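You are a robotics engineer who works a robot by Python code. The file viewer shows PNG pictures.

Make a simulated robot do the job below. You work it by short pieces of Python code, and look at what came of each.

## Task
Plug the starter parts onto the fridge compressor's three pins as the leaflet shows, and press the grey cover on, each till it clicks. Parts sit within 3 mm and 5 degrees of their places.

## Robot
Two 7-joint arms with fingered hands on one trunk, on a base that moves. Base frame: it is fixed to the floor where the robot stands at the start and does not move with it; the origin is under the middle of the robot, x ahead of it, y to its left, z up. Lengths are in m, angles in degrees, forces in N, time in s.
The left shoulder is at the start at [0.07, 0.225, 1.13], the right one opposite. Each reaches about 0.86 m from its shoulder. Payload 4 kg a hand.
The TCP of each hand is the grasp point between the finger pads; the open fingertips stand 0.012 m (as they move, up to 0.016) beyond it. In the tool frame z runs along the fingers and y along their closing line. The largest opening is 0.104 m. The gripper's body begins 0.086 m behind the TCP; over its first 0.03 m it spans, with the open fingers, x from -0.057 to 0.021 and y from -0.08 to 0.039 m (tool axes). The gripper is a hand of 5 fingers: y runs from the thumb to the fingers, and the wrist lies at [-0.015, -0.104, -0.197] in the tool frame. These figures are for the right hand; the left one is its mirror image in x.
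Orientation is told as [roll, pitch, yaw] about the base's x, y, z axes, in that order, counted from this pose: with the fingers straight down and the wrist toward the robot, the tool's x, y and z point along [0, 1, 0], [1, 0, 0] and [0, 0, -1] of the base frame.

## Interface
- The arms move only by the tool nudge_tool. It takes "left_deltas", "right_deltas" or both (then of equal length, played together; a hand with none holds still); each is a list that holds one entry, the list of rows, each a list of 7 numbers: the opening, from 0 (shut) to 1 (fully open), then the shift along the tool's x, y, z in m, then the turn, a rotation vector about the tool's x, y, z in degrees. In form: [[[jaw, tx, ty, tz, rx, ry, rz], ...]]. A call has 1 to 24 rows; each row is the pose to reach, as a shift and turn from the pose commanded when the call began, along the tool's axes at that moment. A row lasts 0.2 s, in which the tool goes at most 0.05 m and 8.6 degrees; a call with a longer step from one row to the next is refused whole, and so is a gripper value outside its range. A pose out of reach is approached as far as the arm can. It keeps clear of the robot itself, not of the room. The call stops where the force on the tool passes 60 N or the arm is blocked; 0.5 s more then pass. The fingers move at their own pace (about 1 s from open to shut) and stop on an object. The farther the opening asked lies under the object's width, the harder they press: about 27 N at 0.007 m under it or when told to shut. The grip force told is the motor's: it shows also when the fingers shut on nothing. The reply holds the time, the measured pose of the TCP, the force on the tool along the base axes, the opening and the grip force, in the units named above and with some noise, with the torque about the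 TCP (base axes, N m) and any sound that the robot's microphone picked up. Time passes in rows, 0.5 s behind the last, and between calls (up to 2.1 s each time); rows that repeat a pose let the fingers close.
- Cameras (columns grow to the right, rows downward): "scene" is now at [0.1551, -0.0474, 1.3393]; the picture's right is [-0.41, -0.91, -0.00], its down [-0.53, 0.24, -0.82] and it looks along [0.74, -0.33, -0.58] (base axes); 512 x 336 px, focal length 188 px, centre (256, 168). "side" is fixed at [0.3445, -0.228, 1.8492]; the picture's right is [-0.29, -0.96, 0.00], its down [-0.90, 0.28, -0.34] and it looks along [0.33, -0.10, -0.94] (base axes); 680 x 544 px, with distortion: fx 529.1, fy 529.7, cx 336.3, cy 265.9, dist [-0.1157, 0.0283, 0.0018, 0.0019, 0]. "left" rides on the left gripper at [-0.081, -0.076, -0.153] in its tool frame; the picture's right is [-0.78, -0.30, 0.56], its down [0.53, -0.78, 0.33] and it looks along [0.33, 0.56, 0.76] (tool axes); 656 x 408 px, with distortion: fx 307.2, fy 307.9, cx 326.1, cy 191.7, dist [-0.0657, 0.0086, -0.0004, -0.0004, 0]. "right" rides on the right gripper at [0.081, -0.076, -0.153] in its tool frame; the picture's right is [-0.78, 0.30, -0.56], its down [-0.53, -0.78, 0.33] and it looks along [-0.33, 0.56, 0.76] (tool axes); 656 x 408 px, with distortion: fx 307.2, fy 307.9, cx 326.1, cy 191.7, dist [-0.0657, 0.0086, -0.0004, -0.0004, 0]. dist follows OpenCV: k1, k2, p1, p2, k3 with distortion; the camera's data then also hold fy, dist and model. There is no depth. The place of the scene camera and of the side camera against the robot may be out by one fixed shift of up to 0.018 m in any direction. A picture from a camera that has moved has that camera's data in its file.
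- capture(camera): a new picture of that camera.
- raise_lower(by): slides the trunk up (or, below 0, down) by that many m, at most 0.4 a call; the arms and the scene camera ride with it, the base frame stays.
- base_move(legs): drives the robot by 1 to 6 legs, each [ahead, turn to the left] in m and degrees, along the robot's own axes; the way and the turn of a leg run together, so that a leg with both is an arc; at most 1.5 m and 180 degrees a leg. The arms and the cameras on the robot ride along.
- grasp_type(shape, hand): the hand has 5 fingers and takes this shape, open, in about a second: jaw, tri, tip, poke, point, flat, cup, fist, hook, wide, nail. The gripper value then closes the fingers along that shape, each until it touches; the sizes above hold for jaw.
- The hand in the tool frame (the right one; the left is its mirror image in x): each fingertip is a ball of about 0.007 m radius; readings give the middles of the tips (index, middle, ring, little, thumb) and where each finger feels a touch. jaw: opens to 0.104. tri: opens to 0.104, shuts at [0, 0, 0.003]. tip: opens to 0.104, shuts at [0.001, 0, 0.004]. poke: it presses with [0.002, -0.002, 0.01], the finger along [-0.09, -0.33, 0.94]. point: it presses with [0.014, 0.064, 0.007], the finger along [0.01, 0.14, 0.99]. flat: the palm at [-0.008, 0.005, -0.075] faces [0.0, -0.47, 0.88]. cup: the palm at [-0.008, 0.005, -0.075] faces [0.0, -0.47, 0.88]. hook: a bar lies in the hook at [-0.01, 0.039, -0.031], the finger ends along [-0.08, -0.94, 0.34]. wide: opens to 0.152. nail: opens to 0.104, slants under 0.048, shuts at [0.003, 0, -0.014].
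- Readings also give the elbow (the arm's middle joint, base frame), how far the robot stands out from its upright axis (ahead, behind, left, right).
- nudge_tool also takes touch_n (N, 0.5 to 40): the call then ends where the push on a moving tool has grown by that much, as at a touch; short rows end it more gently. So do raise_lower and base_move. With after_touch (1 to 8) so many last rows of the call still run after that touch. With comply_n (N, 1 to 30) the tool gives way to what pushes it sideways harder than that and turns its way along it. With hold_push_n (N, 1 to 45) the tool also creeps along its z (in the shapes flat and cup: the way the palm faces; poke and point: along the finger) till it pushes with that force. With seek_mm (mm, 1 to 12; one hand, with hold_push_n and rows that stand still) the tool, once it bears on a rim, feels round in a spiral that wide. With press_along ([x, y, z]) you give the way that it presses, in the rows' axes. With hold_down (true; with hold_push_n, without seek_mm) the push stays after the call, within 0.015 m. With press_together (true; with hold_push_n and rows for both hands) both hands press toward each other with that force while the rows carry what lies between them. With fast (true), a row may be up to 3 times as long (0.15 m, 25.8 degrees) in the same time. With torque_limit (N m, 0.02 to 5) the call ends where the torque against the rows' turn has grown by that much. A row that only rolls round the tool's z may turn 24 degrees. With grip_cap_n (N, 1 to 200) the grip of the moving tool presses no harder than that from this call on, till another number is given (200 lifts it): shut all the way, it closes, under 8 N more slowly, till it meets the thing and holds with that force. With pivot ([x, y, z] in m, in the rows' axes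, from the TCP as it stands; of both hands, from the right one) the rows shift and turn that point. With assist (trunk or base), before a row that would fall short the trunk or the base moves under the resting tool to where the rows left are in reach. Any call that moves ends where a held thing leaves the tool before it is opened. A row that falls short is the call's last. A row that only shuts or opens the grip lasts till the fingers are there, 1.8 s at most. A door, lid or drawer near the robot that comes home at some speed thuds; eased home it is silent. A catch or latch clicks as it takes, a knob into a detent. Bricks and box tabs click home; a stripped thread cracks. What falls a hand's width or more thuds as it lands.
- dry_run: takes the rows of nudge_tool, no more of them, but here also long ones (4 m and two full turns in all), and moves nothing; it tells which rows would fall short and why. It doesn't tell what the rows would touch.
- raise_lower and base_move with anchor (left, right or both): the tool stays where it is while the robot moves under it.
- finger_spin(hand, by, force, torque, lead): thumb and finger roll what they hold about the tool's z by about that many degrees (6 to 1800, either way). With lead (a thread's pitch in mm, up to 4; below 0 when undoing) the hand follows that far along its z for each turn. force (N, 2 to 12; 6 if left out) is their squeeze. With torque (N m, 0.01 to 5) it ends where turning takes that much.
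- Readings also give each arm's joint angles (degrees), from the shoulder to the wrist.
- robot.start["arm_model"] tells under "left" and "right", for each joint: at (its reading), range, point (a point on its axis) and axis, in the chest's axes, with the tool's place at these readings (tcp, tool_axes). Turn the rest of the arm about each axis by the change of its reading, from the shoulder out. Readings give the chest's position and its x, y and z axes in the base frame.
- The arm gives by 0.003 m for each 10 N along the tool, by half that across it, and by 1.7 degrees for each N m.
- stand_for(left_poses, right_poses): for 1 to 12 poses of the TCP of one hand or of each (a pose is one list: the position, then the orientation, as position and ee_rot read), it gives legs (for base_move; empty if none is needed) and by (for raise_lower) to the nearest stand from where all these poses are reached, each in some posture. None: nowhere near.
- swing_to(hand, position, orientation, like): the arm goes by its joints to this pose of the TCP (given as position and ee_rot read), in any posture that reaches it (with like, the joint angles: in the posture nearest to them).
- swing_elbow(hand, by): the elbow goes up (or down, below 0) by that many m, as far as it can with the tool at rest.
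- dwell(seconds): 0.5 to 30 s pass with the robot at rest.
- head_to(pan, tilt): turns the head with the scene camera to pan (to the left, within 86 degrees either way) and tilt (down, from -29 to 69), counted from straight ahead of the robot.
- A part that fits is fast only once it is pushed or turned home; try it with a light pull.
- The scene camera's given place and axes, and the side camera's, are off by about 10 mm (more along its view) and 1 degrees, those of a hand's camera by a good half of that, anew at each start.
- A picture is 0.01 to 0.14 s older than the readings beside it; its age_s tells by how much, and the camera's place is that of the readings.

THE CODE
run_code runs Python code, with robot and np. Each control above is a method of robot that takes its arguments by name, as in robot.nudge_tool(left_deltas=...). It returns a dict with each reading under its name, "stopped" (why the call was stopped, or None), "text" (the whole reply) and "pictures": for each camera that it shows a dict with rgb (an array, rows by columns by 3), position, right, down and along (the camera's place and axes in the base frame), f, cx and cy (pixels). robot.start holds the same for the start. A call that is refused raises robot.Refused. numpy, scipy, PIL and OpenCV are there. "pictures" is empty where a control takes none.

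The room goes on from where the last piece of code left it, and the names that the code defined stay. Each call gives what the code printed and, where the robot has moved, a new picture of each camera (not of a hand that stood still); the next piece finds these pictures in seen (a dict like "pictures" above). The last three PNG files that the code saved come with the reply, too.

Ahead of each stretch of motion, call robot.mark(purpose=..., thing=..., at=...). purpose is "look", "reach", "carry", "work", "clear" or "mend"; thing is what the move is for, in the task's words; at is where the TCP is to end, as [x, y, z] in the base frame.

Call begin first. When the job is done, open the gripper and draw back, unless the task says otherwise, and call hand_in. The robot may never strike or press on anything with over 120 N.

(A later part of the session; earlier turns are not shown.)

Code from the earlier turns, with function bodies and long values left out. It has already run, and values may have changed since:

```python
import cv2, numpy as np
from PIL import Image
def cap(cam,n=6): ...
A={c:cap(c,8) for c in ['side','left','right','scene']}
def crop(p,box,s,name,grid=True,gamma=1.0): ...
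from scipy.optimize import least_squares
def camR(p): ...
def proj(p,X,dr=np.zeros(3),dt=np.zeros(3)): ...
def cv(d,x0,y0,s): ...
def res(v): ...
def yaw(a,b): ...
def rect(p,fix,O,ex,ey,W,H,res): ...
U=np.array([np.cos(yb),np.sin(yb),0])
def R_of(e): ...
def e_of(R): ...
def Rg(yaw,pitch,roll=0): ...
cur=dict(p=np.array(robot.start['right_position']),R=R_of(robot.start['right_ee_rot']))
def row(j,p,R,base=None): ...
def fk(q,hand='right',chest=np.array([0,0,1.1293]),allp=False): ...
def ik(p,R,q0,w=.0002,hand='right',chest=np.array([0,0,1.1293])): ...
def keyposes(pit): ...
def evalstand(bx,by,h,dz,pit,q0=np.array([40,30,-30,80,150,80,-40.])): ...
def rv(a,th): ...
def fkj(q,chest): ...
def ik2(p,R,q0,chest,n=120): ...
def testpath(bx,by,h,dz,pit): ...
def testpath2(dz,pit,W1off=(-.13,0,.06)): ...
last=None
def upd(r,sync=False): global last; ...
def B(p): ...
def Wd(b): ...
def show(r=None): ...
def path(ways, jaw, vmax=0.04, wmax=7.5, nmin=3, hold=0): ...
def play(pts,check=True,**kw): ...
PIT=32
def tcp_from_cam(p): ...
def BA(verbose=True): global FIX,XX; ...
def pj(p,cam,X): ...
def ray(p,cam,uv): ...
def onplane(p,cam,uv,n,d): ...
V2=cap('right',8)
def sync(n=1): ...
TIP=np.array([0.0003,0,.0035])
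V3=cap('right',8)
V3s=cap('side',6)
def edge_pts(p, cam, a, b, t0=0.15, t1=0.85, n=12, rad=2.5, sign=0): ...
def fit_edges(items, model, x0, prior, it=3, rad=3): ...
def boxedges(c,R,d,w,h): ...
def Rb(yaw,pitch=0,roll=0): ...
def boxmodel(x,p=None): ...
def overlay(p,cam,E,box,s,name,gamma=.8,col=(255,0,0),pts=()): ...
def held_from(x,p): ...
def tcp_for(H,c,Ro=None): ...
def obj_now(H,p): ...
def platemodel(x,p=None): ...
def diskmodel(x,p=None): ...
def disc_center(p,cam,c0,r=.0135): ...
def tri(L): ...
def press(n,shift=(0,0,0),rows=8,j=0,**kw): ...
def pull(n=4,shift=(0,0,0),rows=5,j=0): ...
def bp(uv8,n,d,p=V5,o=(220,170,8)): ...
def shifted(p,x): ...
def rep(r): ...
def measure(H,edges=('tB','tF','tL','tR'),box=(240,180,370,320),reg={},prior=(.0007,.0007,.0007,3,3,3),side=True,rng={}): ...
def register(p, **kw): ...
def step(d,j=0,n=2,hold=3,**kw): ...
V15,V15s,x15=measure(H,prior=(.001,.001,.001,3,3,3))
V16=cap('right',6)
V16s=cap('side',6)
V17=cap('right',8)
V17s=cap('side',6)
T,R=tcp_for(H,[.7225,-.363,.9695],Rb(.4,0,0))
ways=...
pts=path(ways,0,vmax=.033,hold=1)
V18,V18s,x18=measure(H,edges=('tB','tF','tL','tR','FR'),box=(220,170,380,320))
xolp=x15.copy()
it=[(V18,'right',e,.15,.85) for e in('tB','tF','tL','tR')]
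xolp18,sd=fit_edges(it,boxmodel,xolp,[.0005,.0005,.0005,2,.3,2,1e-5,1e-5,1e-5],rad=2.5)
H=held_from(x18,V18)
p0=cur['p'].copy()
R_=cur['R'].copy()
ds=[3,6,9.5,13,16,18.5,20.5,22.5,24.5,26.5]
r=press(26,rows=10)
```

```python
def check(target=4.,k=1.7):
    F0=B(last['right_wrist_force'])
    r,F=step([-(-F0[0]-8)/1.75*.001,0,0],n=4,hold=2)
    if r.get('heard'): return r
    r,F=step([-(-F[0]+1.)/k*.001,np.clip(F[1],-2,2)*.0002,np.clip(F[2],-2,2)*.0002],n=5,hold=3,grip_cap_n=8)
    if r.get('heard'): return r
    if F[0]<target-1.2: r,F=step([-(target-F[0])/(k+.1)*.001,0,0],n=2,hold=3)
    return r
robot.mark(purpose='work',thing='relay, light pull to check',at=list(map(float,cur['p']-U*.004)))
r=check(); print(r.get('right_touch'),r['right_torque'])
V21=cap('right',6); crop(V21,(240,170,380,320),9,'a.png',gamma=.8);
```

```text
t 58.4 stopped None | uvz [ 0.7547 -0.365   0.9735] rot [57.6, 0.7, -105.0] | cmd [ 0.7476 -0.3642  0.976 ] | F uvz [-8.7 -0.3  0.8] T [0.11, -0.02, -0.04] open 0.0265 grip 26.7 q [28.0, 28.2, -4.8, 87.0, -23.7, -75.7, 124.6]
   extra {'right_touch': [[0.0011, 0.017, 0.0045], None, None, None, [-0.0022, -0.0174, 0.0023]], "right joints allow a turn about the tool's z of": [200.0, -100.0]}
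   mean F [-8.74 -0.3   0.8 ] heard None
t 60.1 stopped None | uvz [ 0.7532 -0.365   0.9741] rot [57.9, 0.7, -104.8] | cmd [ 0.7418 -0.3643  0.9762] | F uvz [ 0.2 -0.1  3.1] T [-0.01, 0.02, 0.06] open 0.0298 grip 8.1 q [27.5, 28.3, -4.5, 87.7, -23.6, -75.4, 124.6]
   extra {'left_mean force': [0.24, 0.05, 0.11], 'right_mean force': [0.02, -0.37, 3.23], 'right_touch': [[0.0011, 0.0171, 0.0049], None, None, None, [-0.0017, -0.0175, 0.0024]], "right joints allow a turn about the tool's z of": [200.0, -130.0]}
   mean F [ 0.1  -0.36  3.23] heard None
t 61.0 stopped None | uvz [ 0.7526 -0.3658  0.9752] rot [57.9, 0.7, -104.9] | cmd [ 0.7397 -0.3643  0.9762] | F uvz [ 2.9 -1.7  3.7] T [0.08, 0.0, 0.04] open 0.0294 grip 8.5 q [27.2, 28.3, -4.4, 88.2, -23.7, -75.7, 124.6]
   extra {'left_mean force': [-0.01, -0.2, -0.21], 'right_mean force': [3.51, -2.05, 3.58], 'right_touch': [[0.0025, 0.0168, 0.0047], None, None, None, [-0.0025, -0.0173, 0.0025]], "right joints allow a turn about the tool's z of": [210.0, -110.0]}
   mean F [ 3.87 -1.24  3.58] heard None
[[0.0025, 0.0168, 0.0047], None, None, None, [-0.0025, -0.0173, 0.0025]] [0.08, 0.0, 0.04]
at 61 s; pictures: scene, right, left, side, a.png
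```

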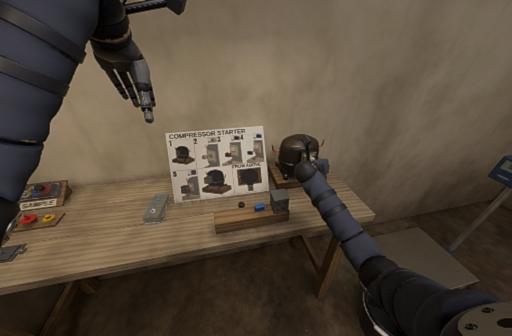

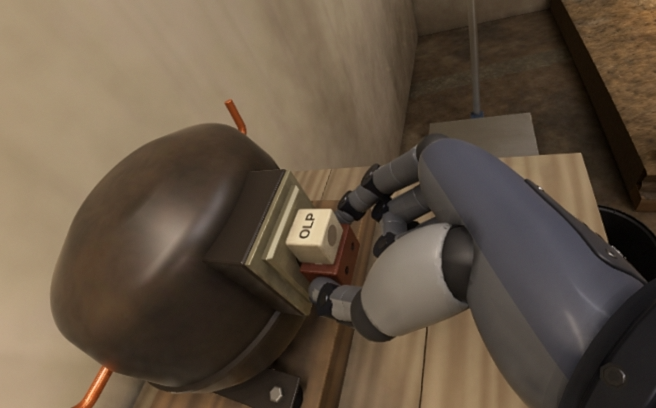

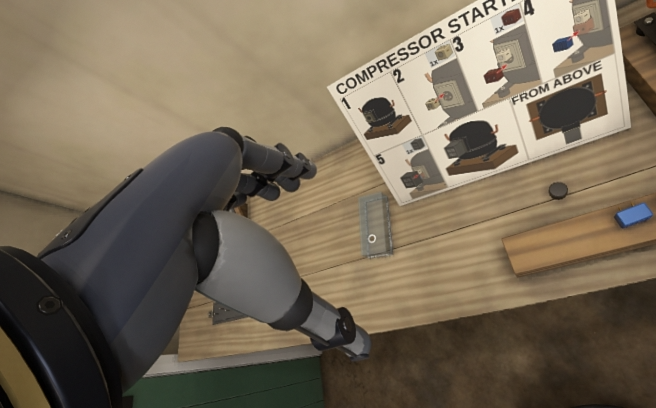

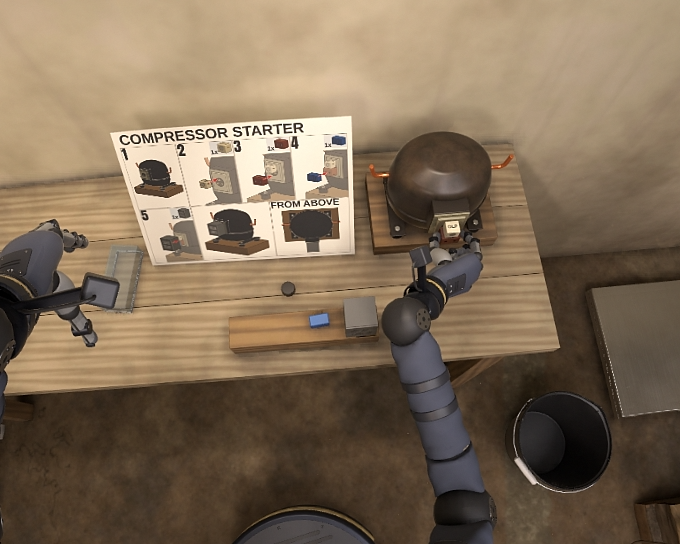

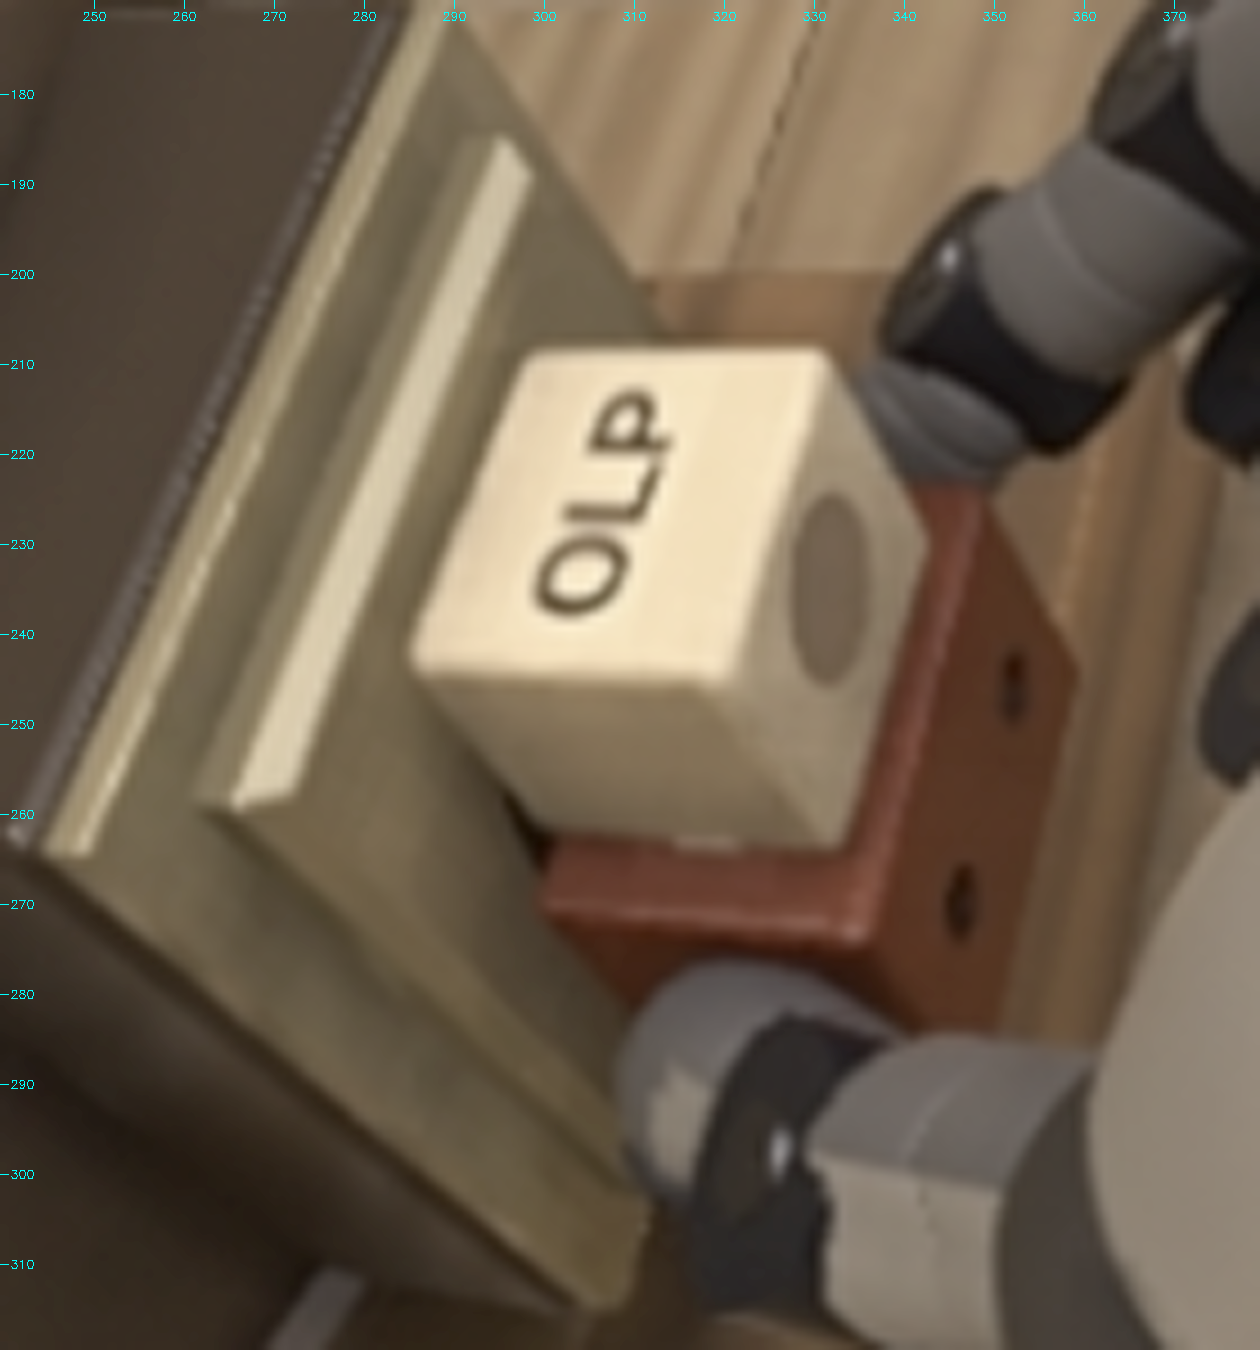

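```python
ims=[]
for p,ps,box in [(V16,V16s,(265,310,325,380)),(V17,V17s,(265,310,325,380)),(V3,V3s,(230,315,290,385))]:
    tp,tR=tcp_from_cam(p); E=[]
    for y in(.02,.03,.04,.05): E.append((tp+tR@[0,y,.02],tp+tR@[0,y,-.1]))
    for z in(0,-.02,-.04,-.06,-.08): E.append((tp+tR@[0,.02,z],tp+tR@[0,.055,z]))
    ims.append(overlay(ps,'side',E,box,10,None,gamma=.7))
Image.fromarray(np.hstack(ims)).save('a.png')
it=[(V3,'right',e,.15,.85) for e in('tB','tR','tL','BL','bL','FR','bF')]+[(V2,'right',e,.15,.85) for e in('tB','tR','tL','BL','bL','FR','bF')]+[(V16,'right',e,.15,.85) for e in('tB','tR','BL')]+[(V18s,'side',e,.2,.8) for e in('tB','tL','tR','bF')]
xb,sd=fit_edges(it,boxmodel,[.6389,-.1193,.8865,4.6,0,0,.019,.035,.020],[.003,.003,.003,3,.01,.01,.002,.002,.002],rad=2); print(xb,sd)
Image.fromarray(np.hstack([overlay(V16,'right',boxmodel(xb),(315,135,385,205),11,None),overlay(V3,'right',boxmodel(xb),(325,85,395,155),11,None)])).save('b.png')
it=[(V16,'right',e,.15,.85) for e in('tB','tR','tL','tF','BL','FL','FR')]+[(V16,'right','bL',.1,.8)]+[(V3,'right',e,.15,.85) for e in('tB','tL','tF','BL','bL','FL','FR')]+[(V18s,'side',e,.2,.8) for e in('tB','tL','tR','tF','bF')]+[(A['right'],'right',e,.2,.8) for e in('tB','tL','tR','tF','bR','BR','FL')]
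xc,sd=fit_edges(it,boxmodel,[.634,-.1935,.9085,.3,0,0,.0535,.055,.064],[.003,.003,.003,3,.01,.01,.002,.002,.002],rad=2.5); print(xc,sd)
overlay(V16,'right',boxmodel(xc),(305,20,435,160),8,'c.png');
```

```text
edge res [('tB', -0.48, 0.17), ('tR', -0.11, 0.06), ('tL', 0.56, 0.14), ('BL', 0.54, 0.07), ('bL', 0.22, 0.05), ('FR', 0.22, 0.1), ('bF', -0.16, 0.21), ('tB', -0.3, 0.13), ('tR', -0.61, 0.11), ('tL', 0.09, 0.13), ('BL', -0.11, 0.04), ('bL', -0.37, 0.06), ('FR', -0.09, 0.15), ('bF', 0.25, 0.34), ('tB', 0.33, 0.13), ('tR', 0.04, 0.08), ('BL', -0.47, 0.04), ('tB', 0.48, 0.09), ('tL', -0.26, 0.13), ('tR', 0.93, 0.11), ('bF', 0.31, 0.21)]
[ 0.6395 -0.1201  0.8854  5.6635  0.0001 -0.0013  0.0187  0.0347  0.0209] [0.0001 0.0003 0.0002 0.3847 0.01   0.0101 0.0002 0.0002 0.0002]
edge res [('tB', 0.35, 0.06), ('tR', -0.18, 0.21), ('tL', 0.01, 0.1), ('tF', 0.7, 0.07), ('BL', -0.73, 0.07), ('FL', -0.36, 0.06), ('FR', -0.39, 0.07), ('bL', -0.03, 0.17), ('tB', -0.33, 0.2), ('tL', 0.19, 0.04), ('tF', -0.45, 0.26), ('BL', 0.4, 0.1), ('bL', -0.17, 0.76), ('FL', 0.83, 0.09), ('FR', 0.75, 0.07), ('tB', -0.06, 0.55), ('tL', 0.03, 0.15), ('tR', -0.06, 0.52), ('tF', -0.04, 0.15), ('bF', 0.58, 0.66), ('tB', -0.68, 0.09), ('tL', 0.3, 0.1), ('tR', 0.07, 0.03), ('tF', 0.04, 0.07), ('bR', -0.13, 0.12), ('BR', 0.19, 0.09), ('FL', -0.2, 0.05)]
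[ 0.634  -0.1936  0.9077  0.3417 -0.0002 -0.0016  0.0548  0.0555  0.0655] [0.0001 0.0001 0.0001 0.1679 0.01   0.0102 0.0001 0.0002 0.0002]
at 61 s; pictures: a.png, b.png, c.png
```

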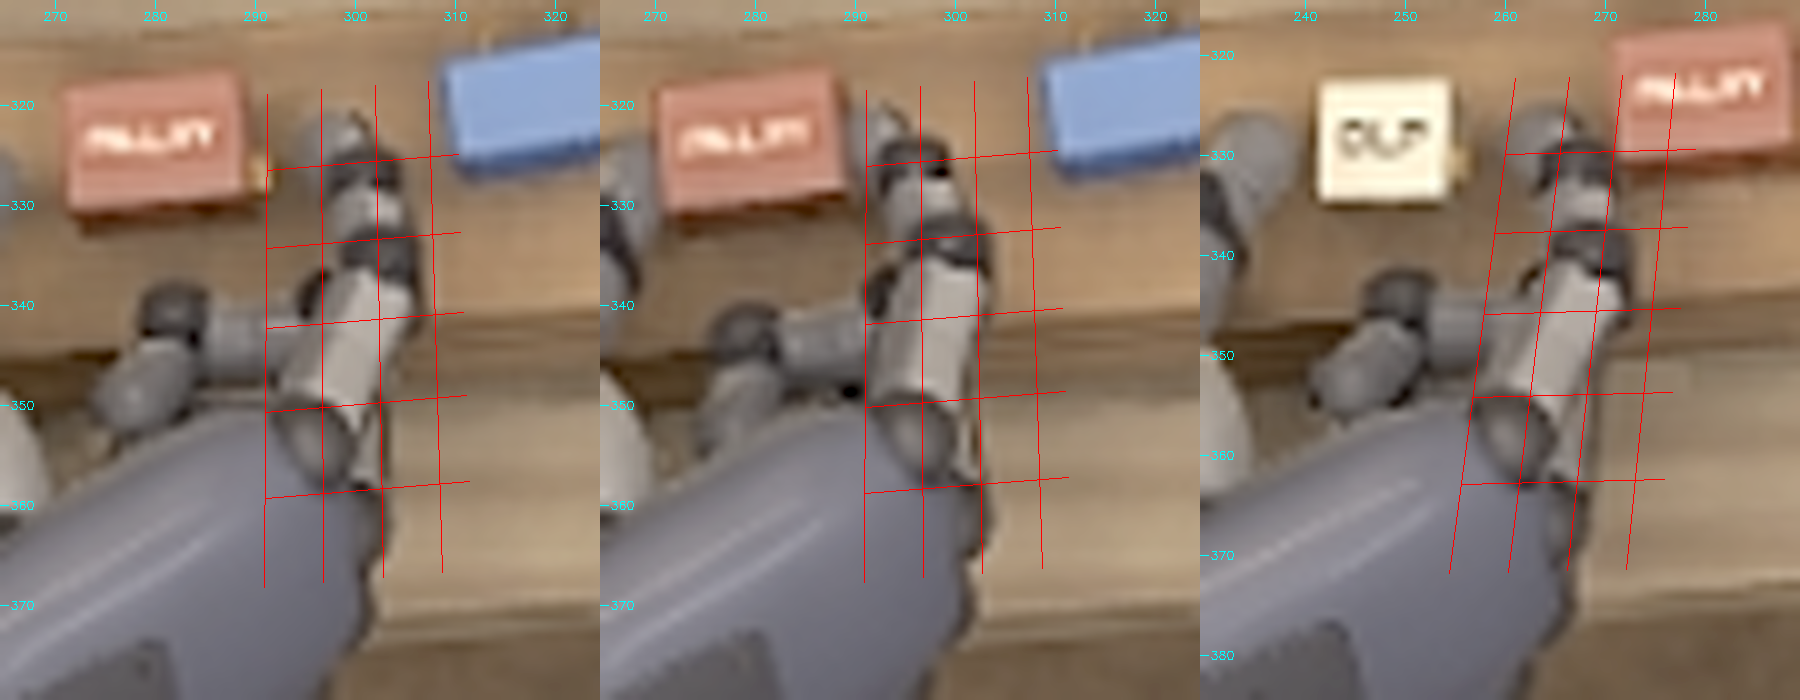

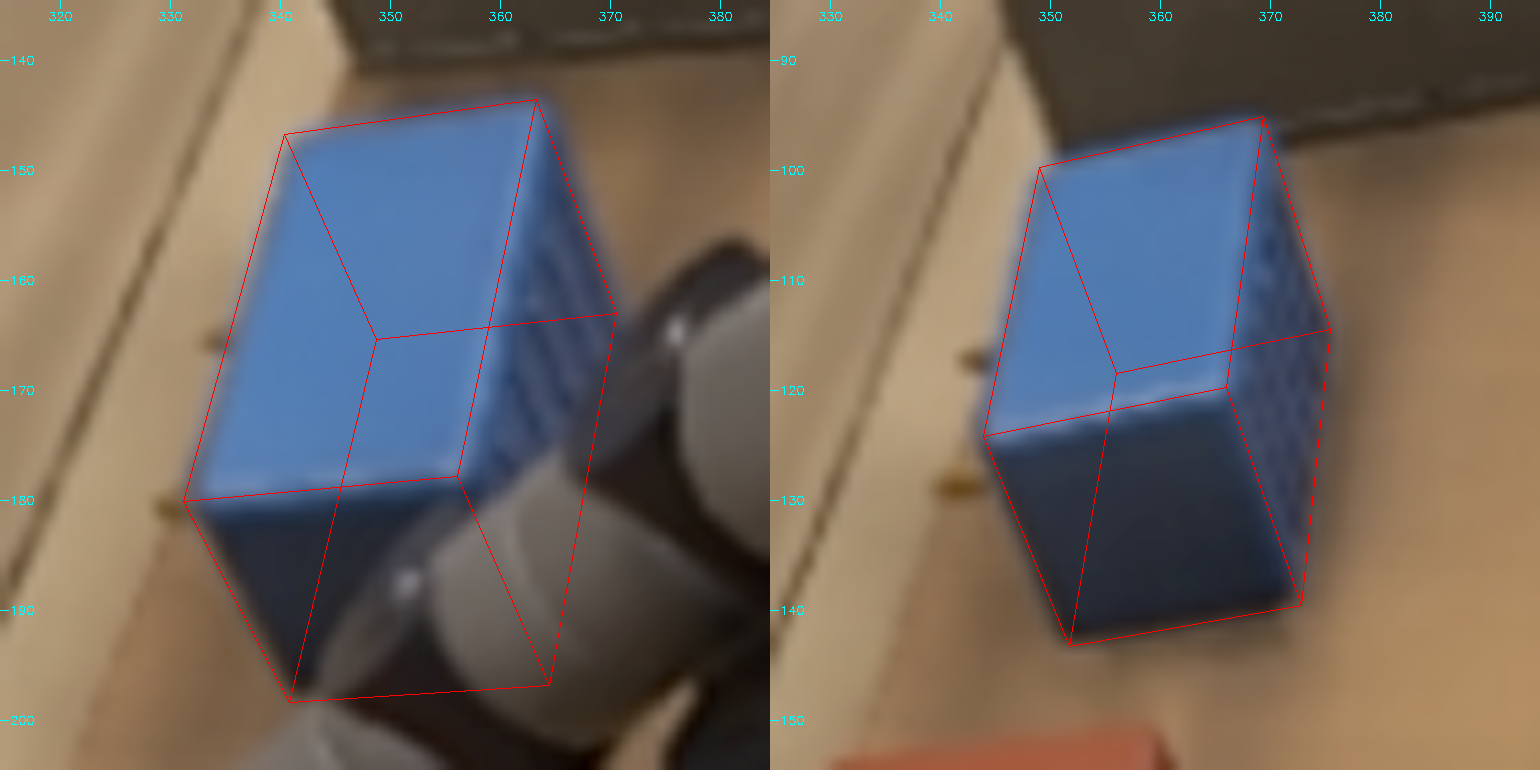

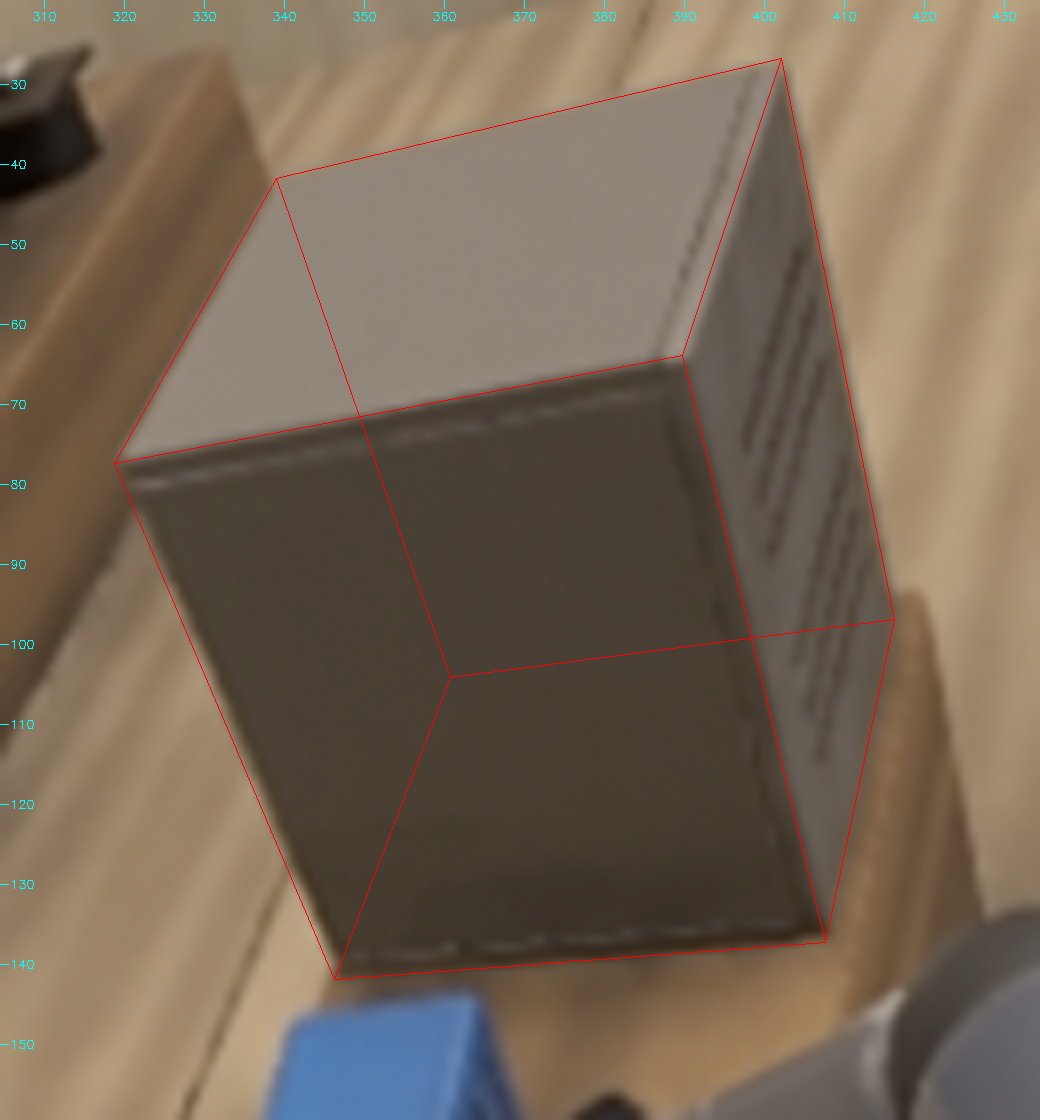

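```python
robot.mark(purpose='clear',thing='relay',at=list(map(float,Wd([.71,-.362,.98]))))
p0=cur['p'].copy(); R_=cur['R'].copy(); d=Wd([.002,0,.0005])
r=play([(0,p0+d,R_),(.46,p0+d,R_),(.5,p0+d,R_)],check=False); rep(r)
print(sync())
Rb_=Rg(-12.5+1.5,PIT); gb=Wd([xb[0]-.0012,xb[1],.8862]); Tb=gb-Rb_@TIP
robot.mark(purpose='reach',thing='blue capacitor',at=list(map(float,Tb)))
ways=[(cur['p']+Wd([-.038,0,.004]),cur['R']),(Wd([.672,-.295,.992]),Rb_),(Wd([.635,-.16,.995]),Rb_),(Tb+Wd([-.006,.018,.075]),Rb_),(Tb+Wd([-.004,.013,.028]),Rb_)]
pts=path(ways,(.5,.52),vmax=.03,hold=1); print(len(pts))
r=play(pts); rep(r)
V22=cap('right',6); V22s=cap('side',6); ft=np.array(last['right_fingertips']); tp,tR=tcp_from_cam(V22); print(B(tp),e_of(tR),B(tp+tR@ft[0]),B(tp+tR@ft[4]),B(gb))
overlay(V22,'right',list(boxmodel(xb).values())+list(boxmodel(xc).values()),(270,90,420,330),6,'a.png')
overlay(V22s,'side',[],(280,290,385,380),11,'b.png',pts=[tp+tR@ft[0],tp+tR@ft[4]])
crop(V22s,(420,205,490,260),15,'c.png',gamma=.8);
```

```text
t 63.0 stopped None | uvz [ 0.7521 -0.3649  0.9728] rot [57.7, 0.6, -105.0] | cmd [ 0.7417 -0.3643  0.9767] | F uvz [-0.3 -0.1 -0.6] T [0.0, -0.01, 0.02] open 0.0517 grip 0.1 q [27.4, 28.2, -4.5, 87.7, -23.8, -75.6, 124.6]
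   extra {'left_mean force': [0.03, 0.16, 0.21], 'right_mean force': [-0.08, 0.12, -0.05], "right joints allow a turn about the tool's z of": [210.0, -110.0]}
['clock: 63.0']
(array([ 0.752 , -0.3632,  0.9725]), array([  57.7309,    0.7331, -104.982 ]))
16
t 66.7 stopped None | uvz [ 0.6304 -0.1085  0.9175] rot [57.6, 0.1, -101.1] | cmd [ 0.6312 -0.1071  0.9158] | F uvz [0.5 0.1 0. ] T [0.03, 0.03, 0.0] open 0.0529 grip 0.1 q [19.0, 8.2, -29.5, 101.3, -47.6, -96.4, 136.5]
   extra {"right joints allow a turn about the tool's z of": [50.0, -210.0]}
['clock: 66.7']
[ 0.628  -0.1078  0.9146] [  57.6915    0.1524 -101.0453] [ 0.6323 -0.141   0.9123] [ 0.6309 -0.0741  0.9125] [ 0.6383 -0.1201  0.8862]
at 67 s; pictures: scene, right, side, a.png, b.png, c.png
```

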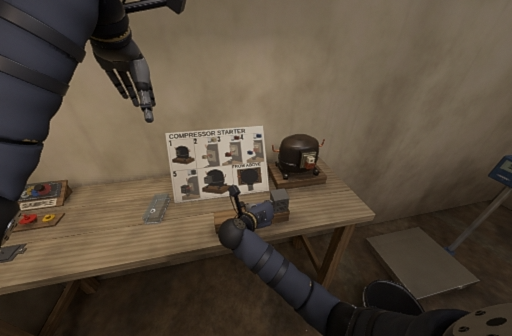

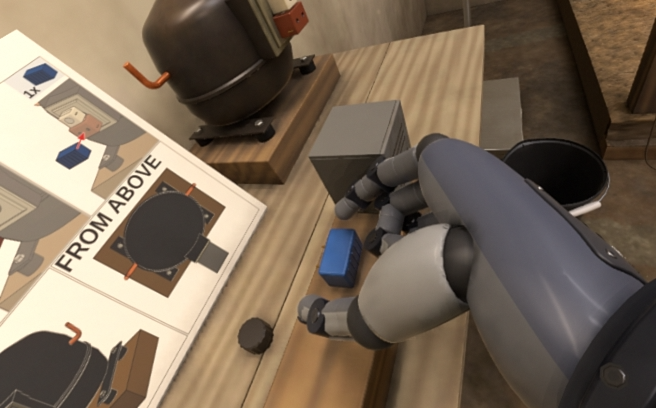

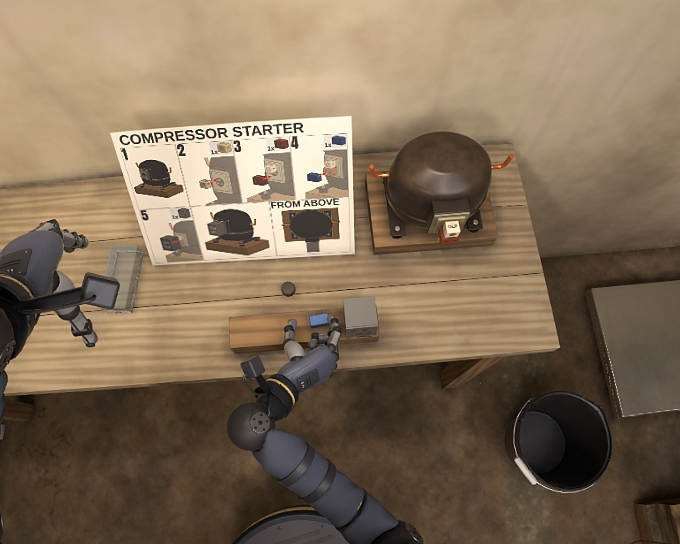

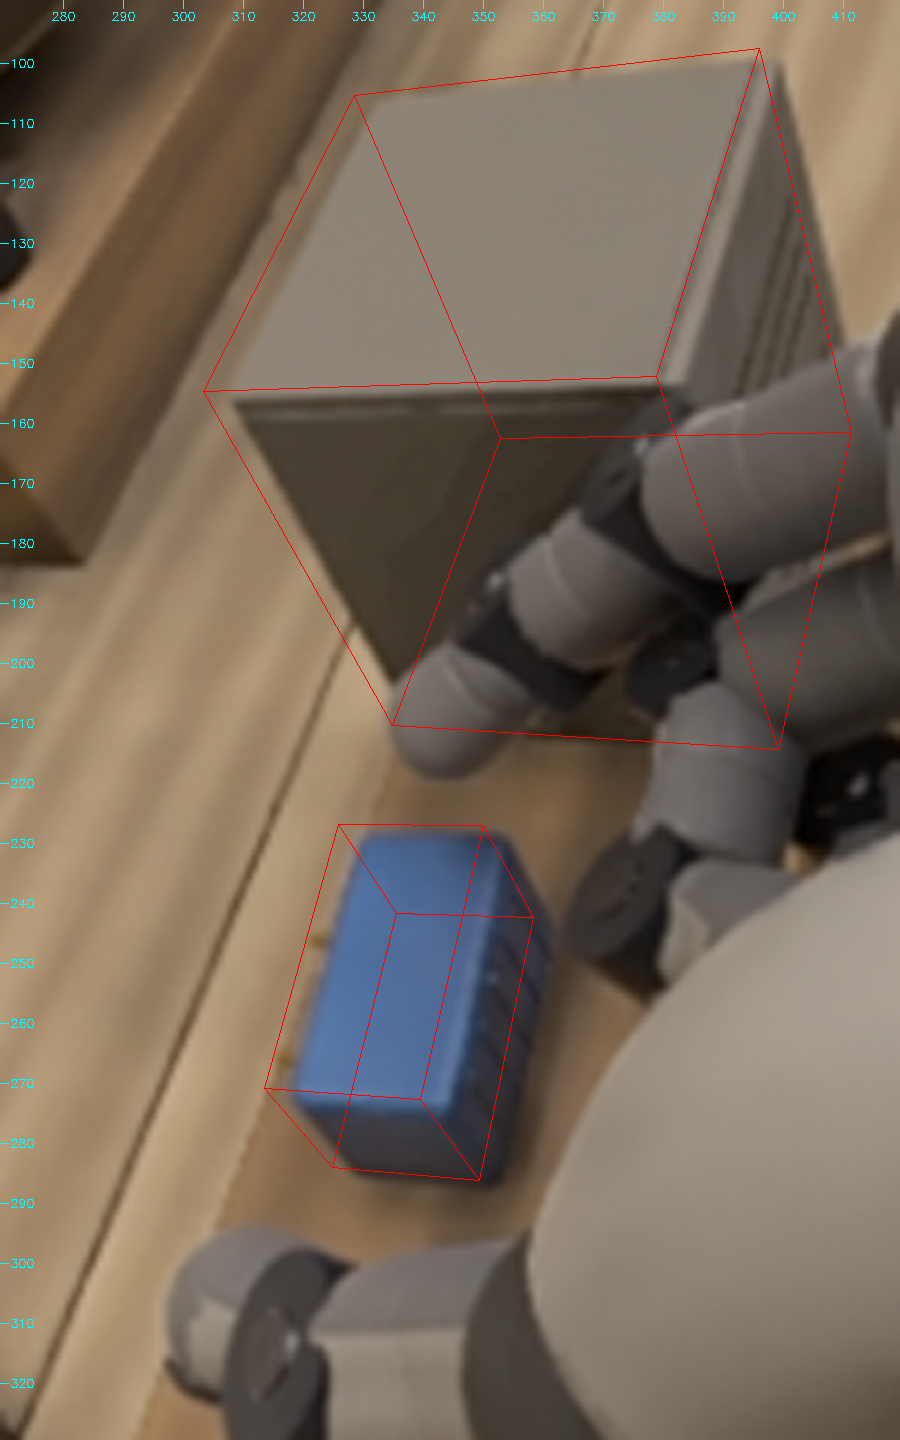

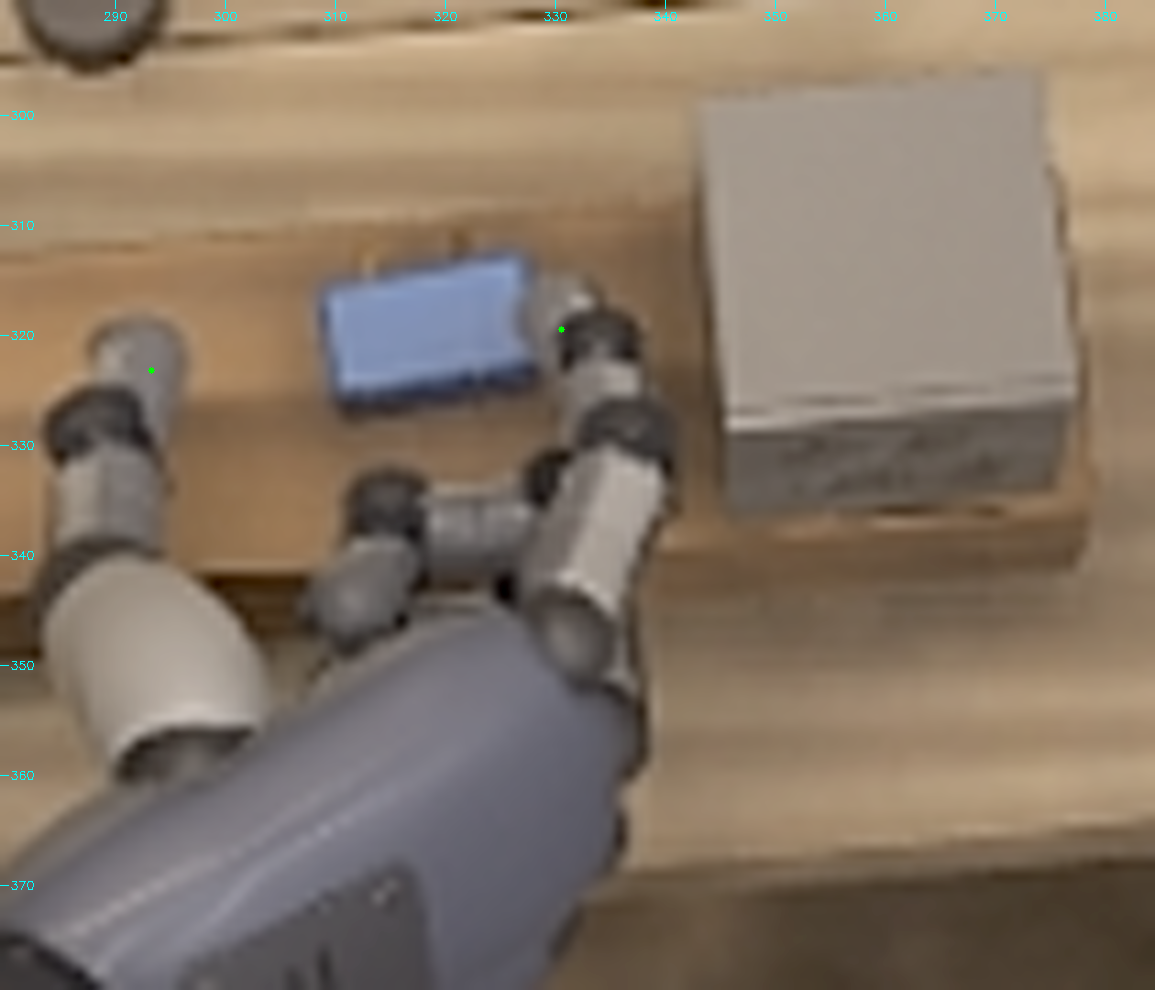

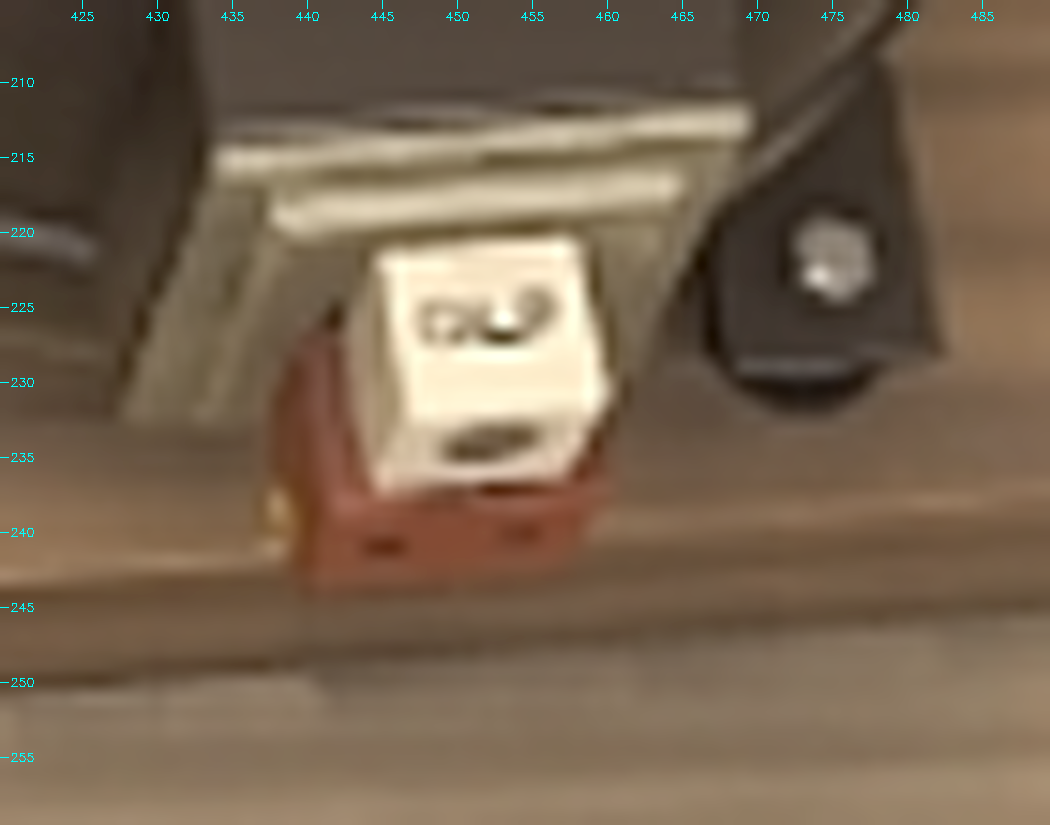

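```python
def register_boxes(p,specs,init=(0,0,0),rad0=3):
    x=np.r_[init,0,0,0]; pr=np.array([.0015]*3+[.1]*3)
    for it_ in range(4):
        q=shifted(p,x); Dd=[]
        for xb_,es in specs:
            E=boxmodel(xb_)
            for e in es:
                e,t0,t1=e if isinstance(e,tuple) else (e,.15,.85)
                Dd.append((E[e],)+edge_pts(q,'right',*E[e],t0,t1,rad=rad0 if it_==0 else 1.8))
        def f(x,split=False):
            q=shifted(p,x); out=[]
            for (a,b),pts,ts in Dd:
                X=a+(b-a)*ts[:,None]; uv=pj(q,'right',X); d=pj(q,'right',X+(b-a)*.01)-uv; d/=np.linalg.norm(d,axis=1)[:,None]
                out.append(((pts-uv)*np.c_[-d[:,1],d[:,0]]).sum(1))
            return out if split else np.r_[np.concatenate(out)/.6,x/pr]
        x=least_squares(f,x,loss='soft_l1',x_scale=pr).x
    print('reg',x,[round(float(r.mean()),2) for r in f(x,True)]); return shifted(p,x)
V22r=register_boxes(V22,[(xc,['tB','tR',('tL',.15,.9),('BL',.15,.8),('FR',.1,.6)]),(xb,['tB','tR','BL','bL','bF','FR'])],init=(.002,0,.0015))
cur['p'],cur['R']=tcp_from_cam(V22r); print(B(cur['p']),B(Tb))
overlay(V22r,'right',list(boxmodel(xb).values())+list(boxmodel(xc).values()),(270,90,420,330),6,'c.png')
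T=Wd([B(Tb)[0],B(cur['p'])[1]-.0052,B(Tb)[2]]); p0=cur['p'].copy(); R_=cur['R'].copy(); dd=B(T-p0); print(dd)
robot.mark(purpose='reach',thing='blue capacitor',at=list(map(float,T)))
pts=[(.52,p0+Wd([dd[0]*s_,dd[1]*min(1,s_/.3),dd[2]*s_]),R_) for s_ in(.12,.28,.45,.62,.78,.92,1)]
r=play(pts,touch_n=3); rep(r)
V23=cap('right',8); V23s=cap('side',6)
overlay(V23,'right',list(boxmodel(xb).values()),(270,170,410,330),8,'a.png')
overlay(V23s,'side',[],(280,290,385,380),11,'b.png');
```

```text
reg [ 0.0026  0.0001  0.0011 -0.041  -0.0564 -0.0767] [0.04, -0.08, -0.05, -0.49, 0.37, -0.13, -0.04, -0.11, 0.26, 0.21, 0.2]
[ 0.6306 -0.1079  0.9158] [ 0.6352 -0.1201  0.8878]
[ 0.0046 -0.0052 -0.028 ]
t 68.5 stopped None | uvz [ 0.6364 -0.1129  0.889 ] rot [57.6, 0.1, -101.1] | cmd [ 0.6352 -0.1131  0.8878] | F uvz [-0.9  0.2 -0.8] T [0.02, 0.0, -0.01] open 0.0532 grip 0.1 q [17.5, 8.3, -29.1, 97.2, -47.8, -92.6, 140.3]
   extra {"right joints allow a turn about the tool's z of": [60.0, -210.0]}
['clock: 68.5']
at 69 s; pictures: scene, right, side, c.png, a.png, b.png
```

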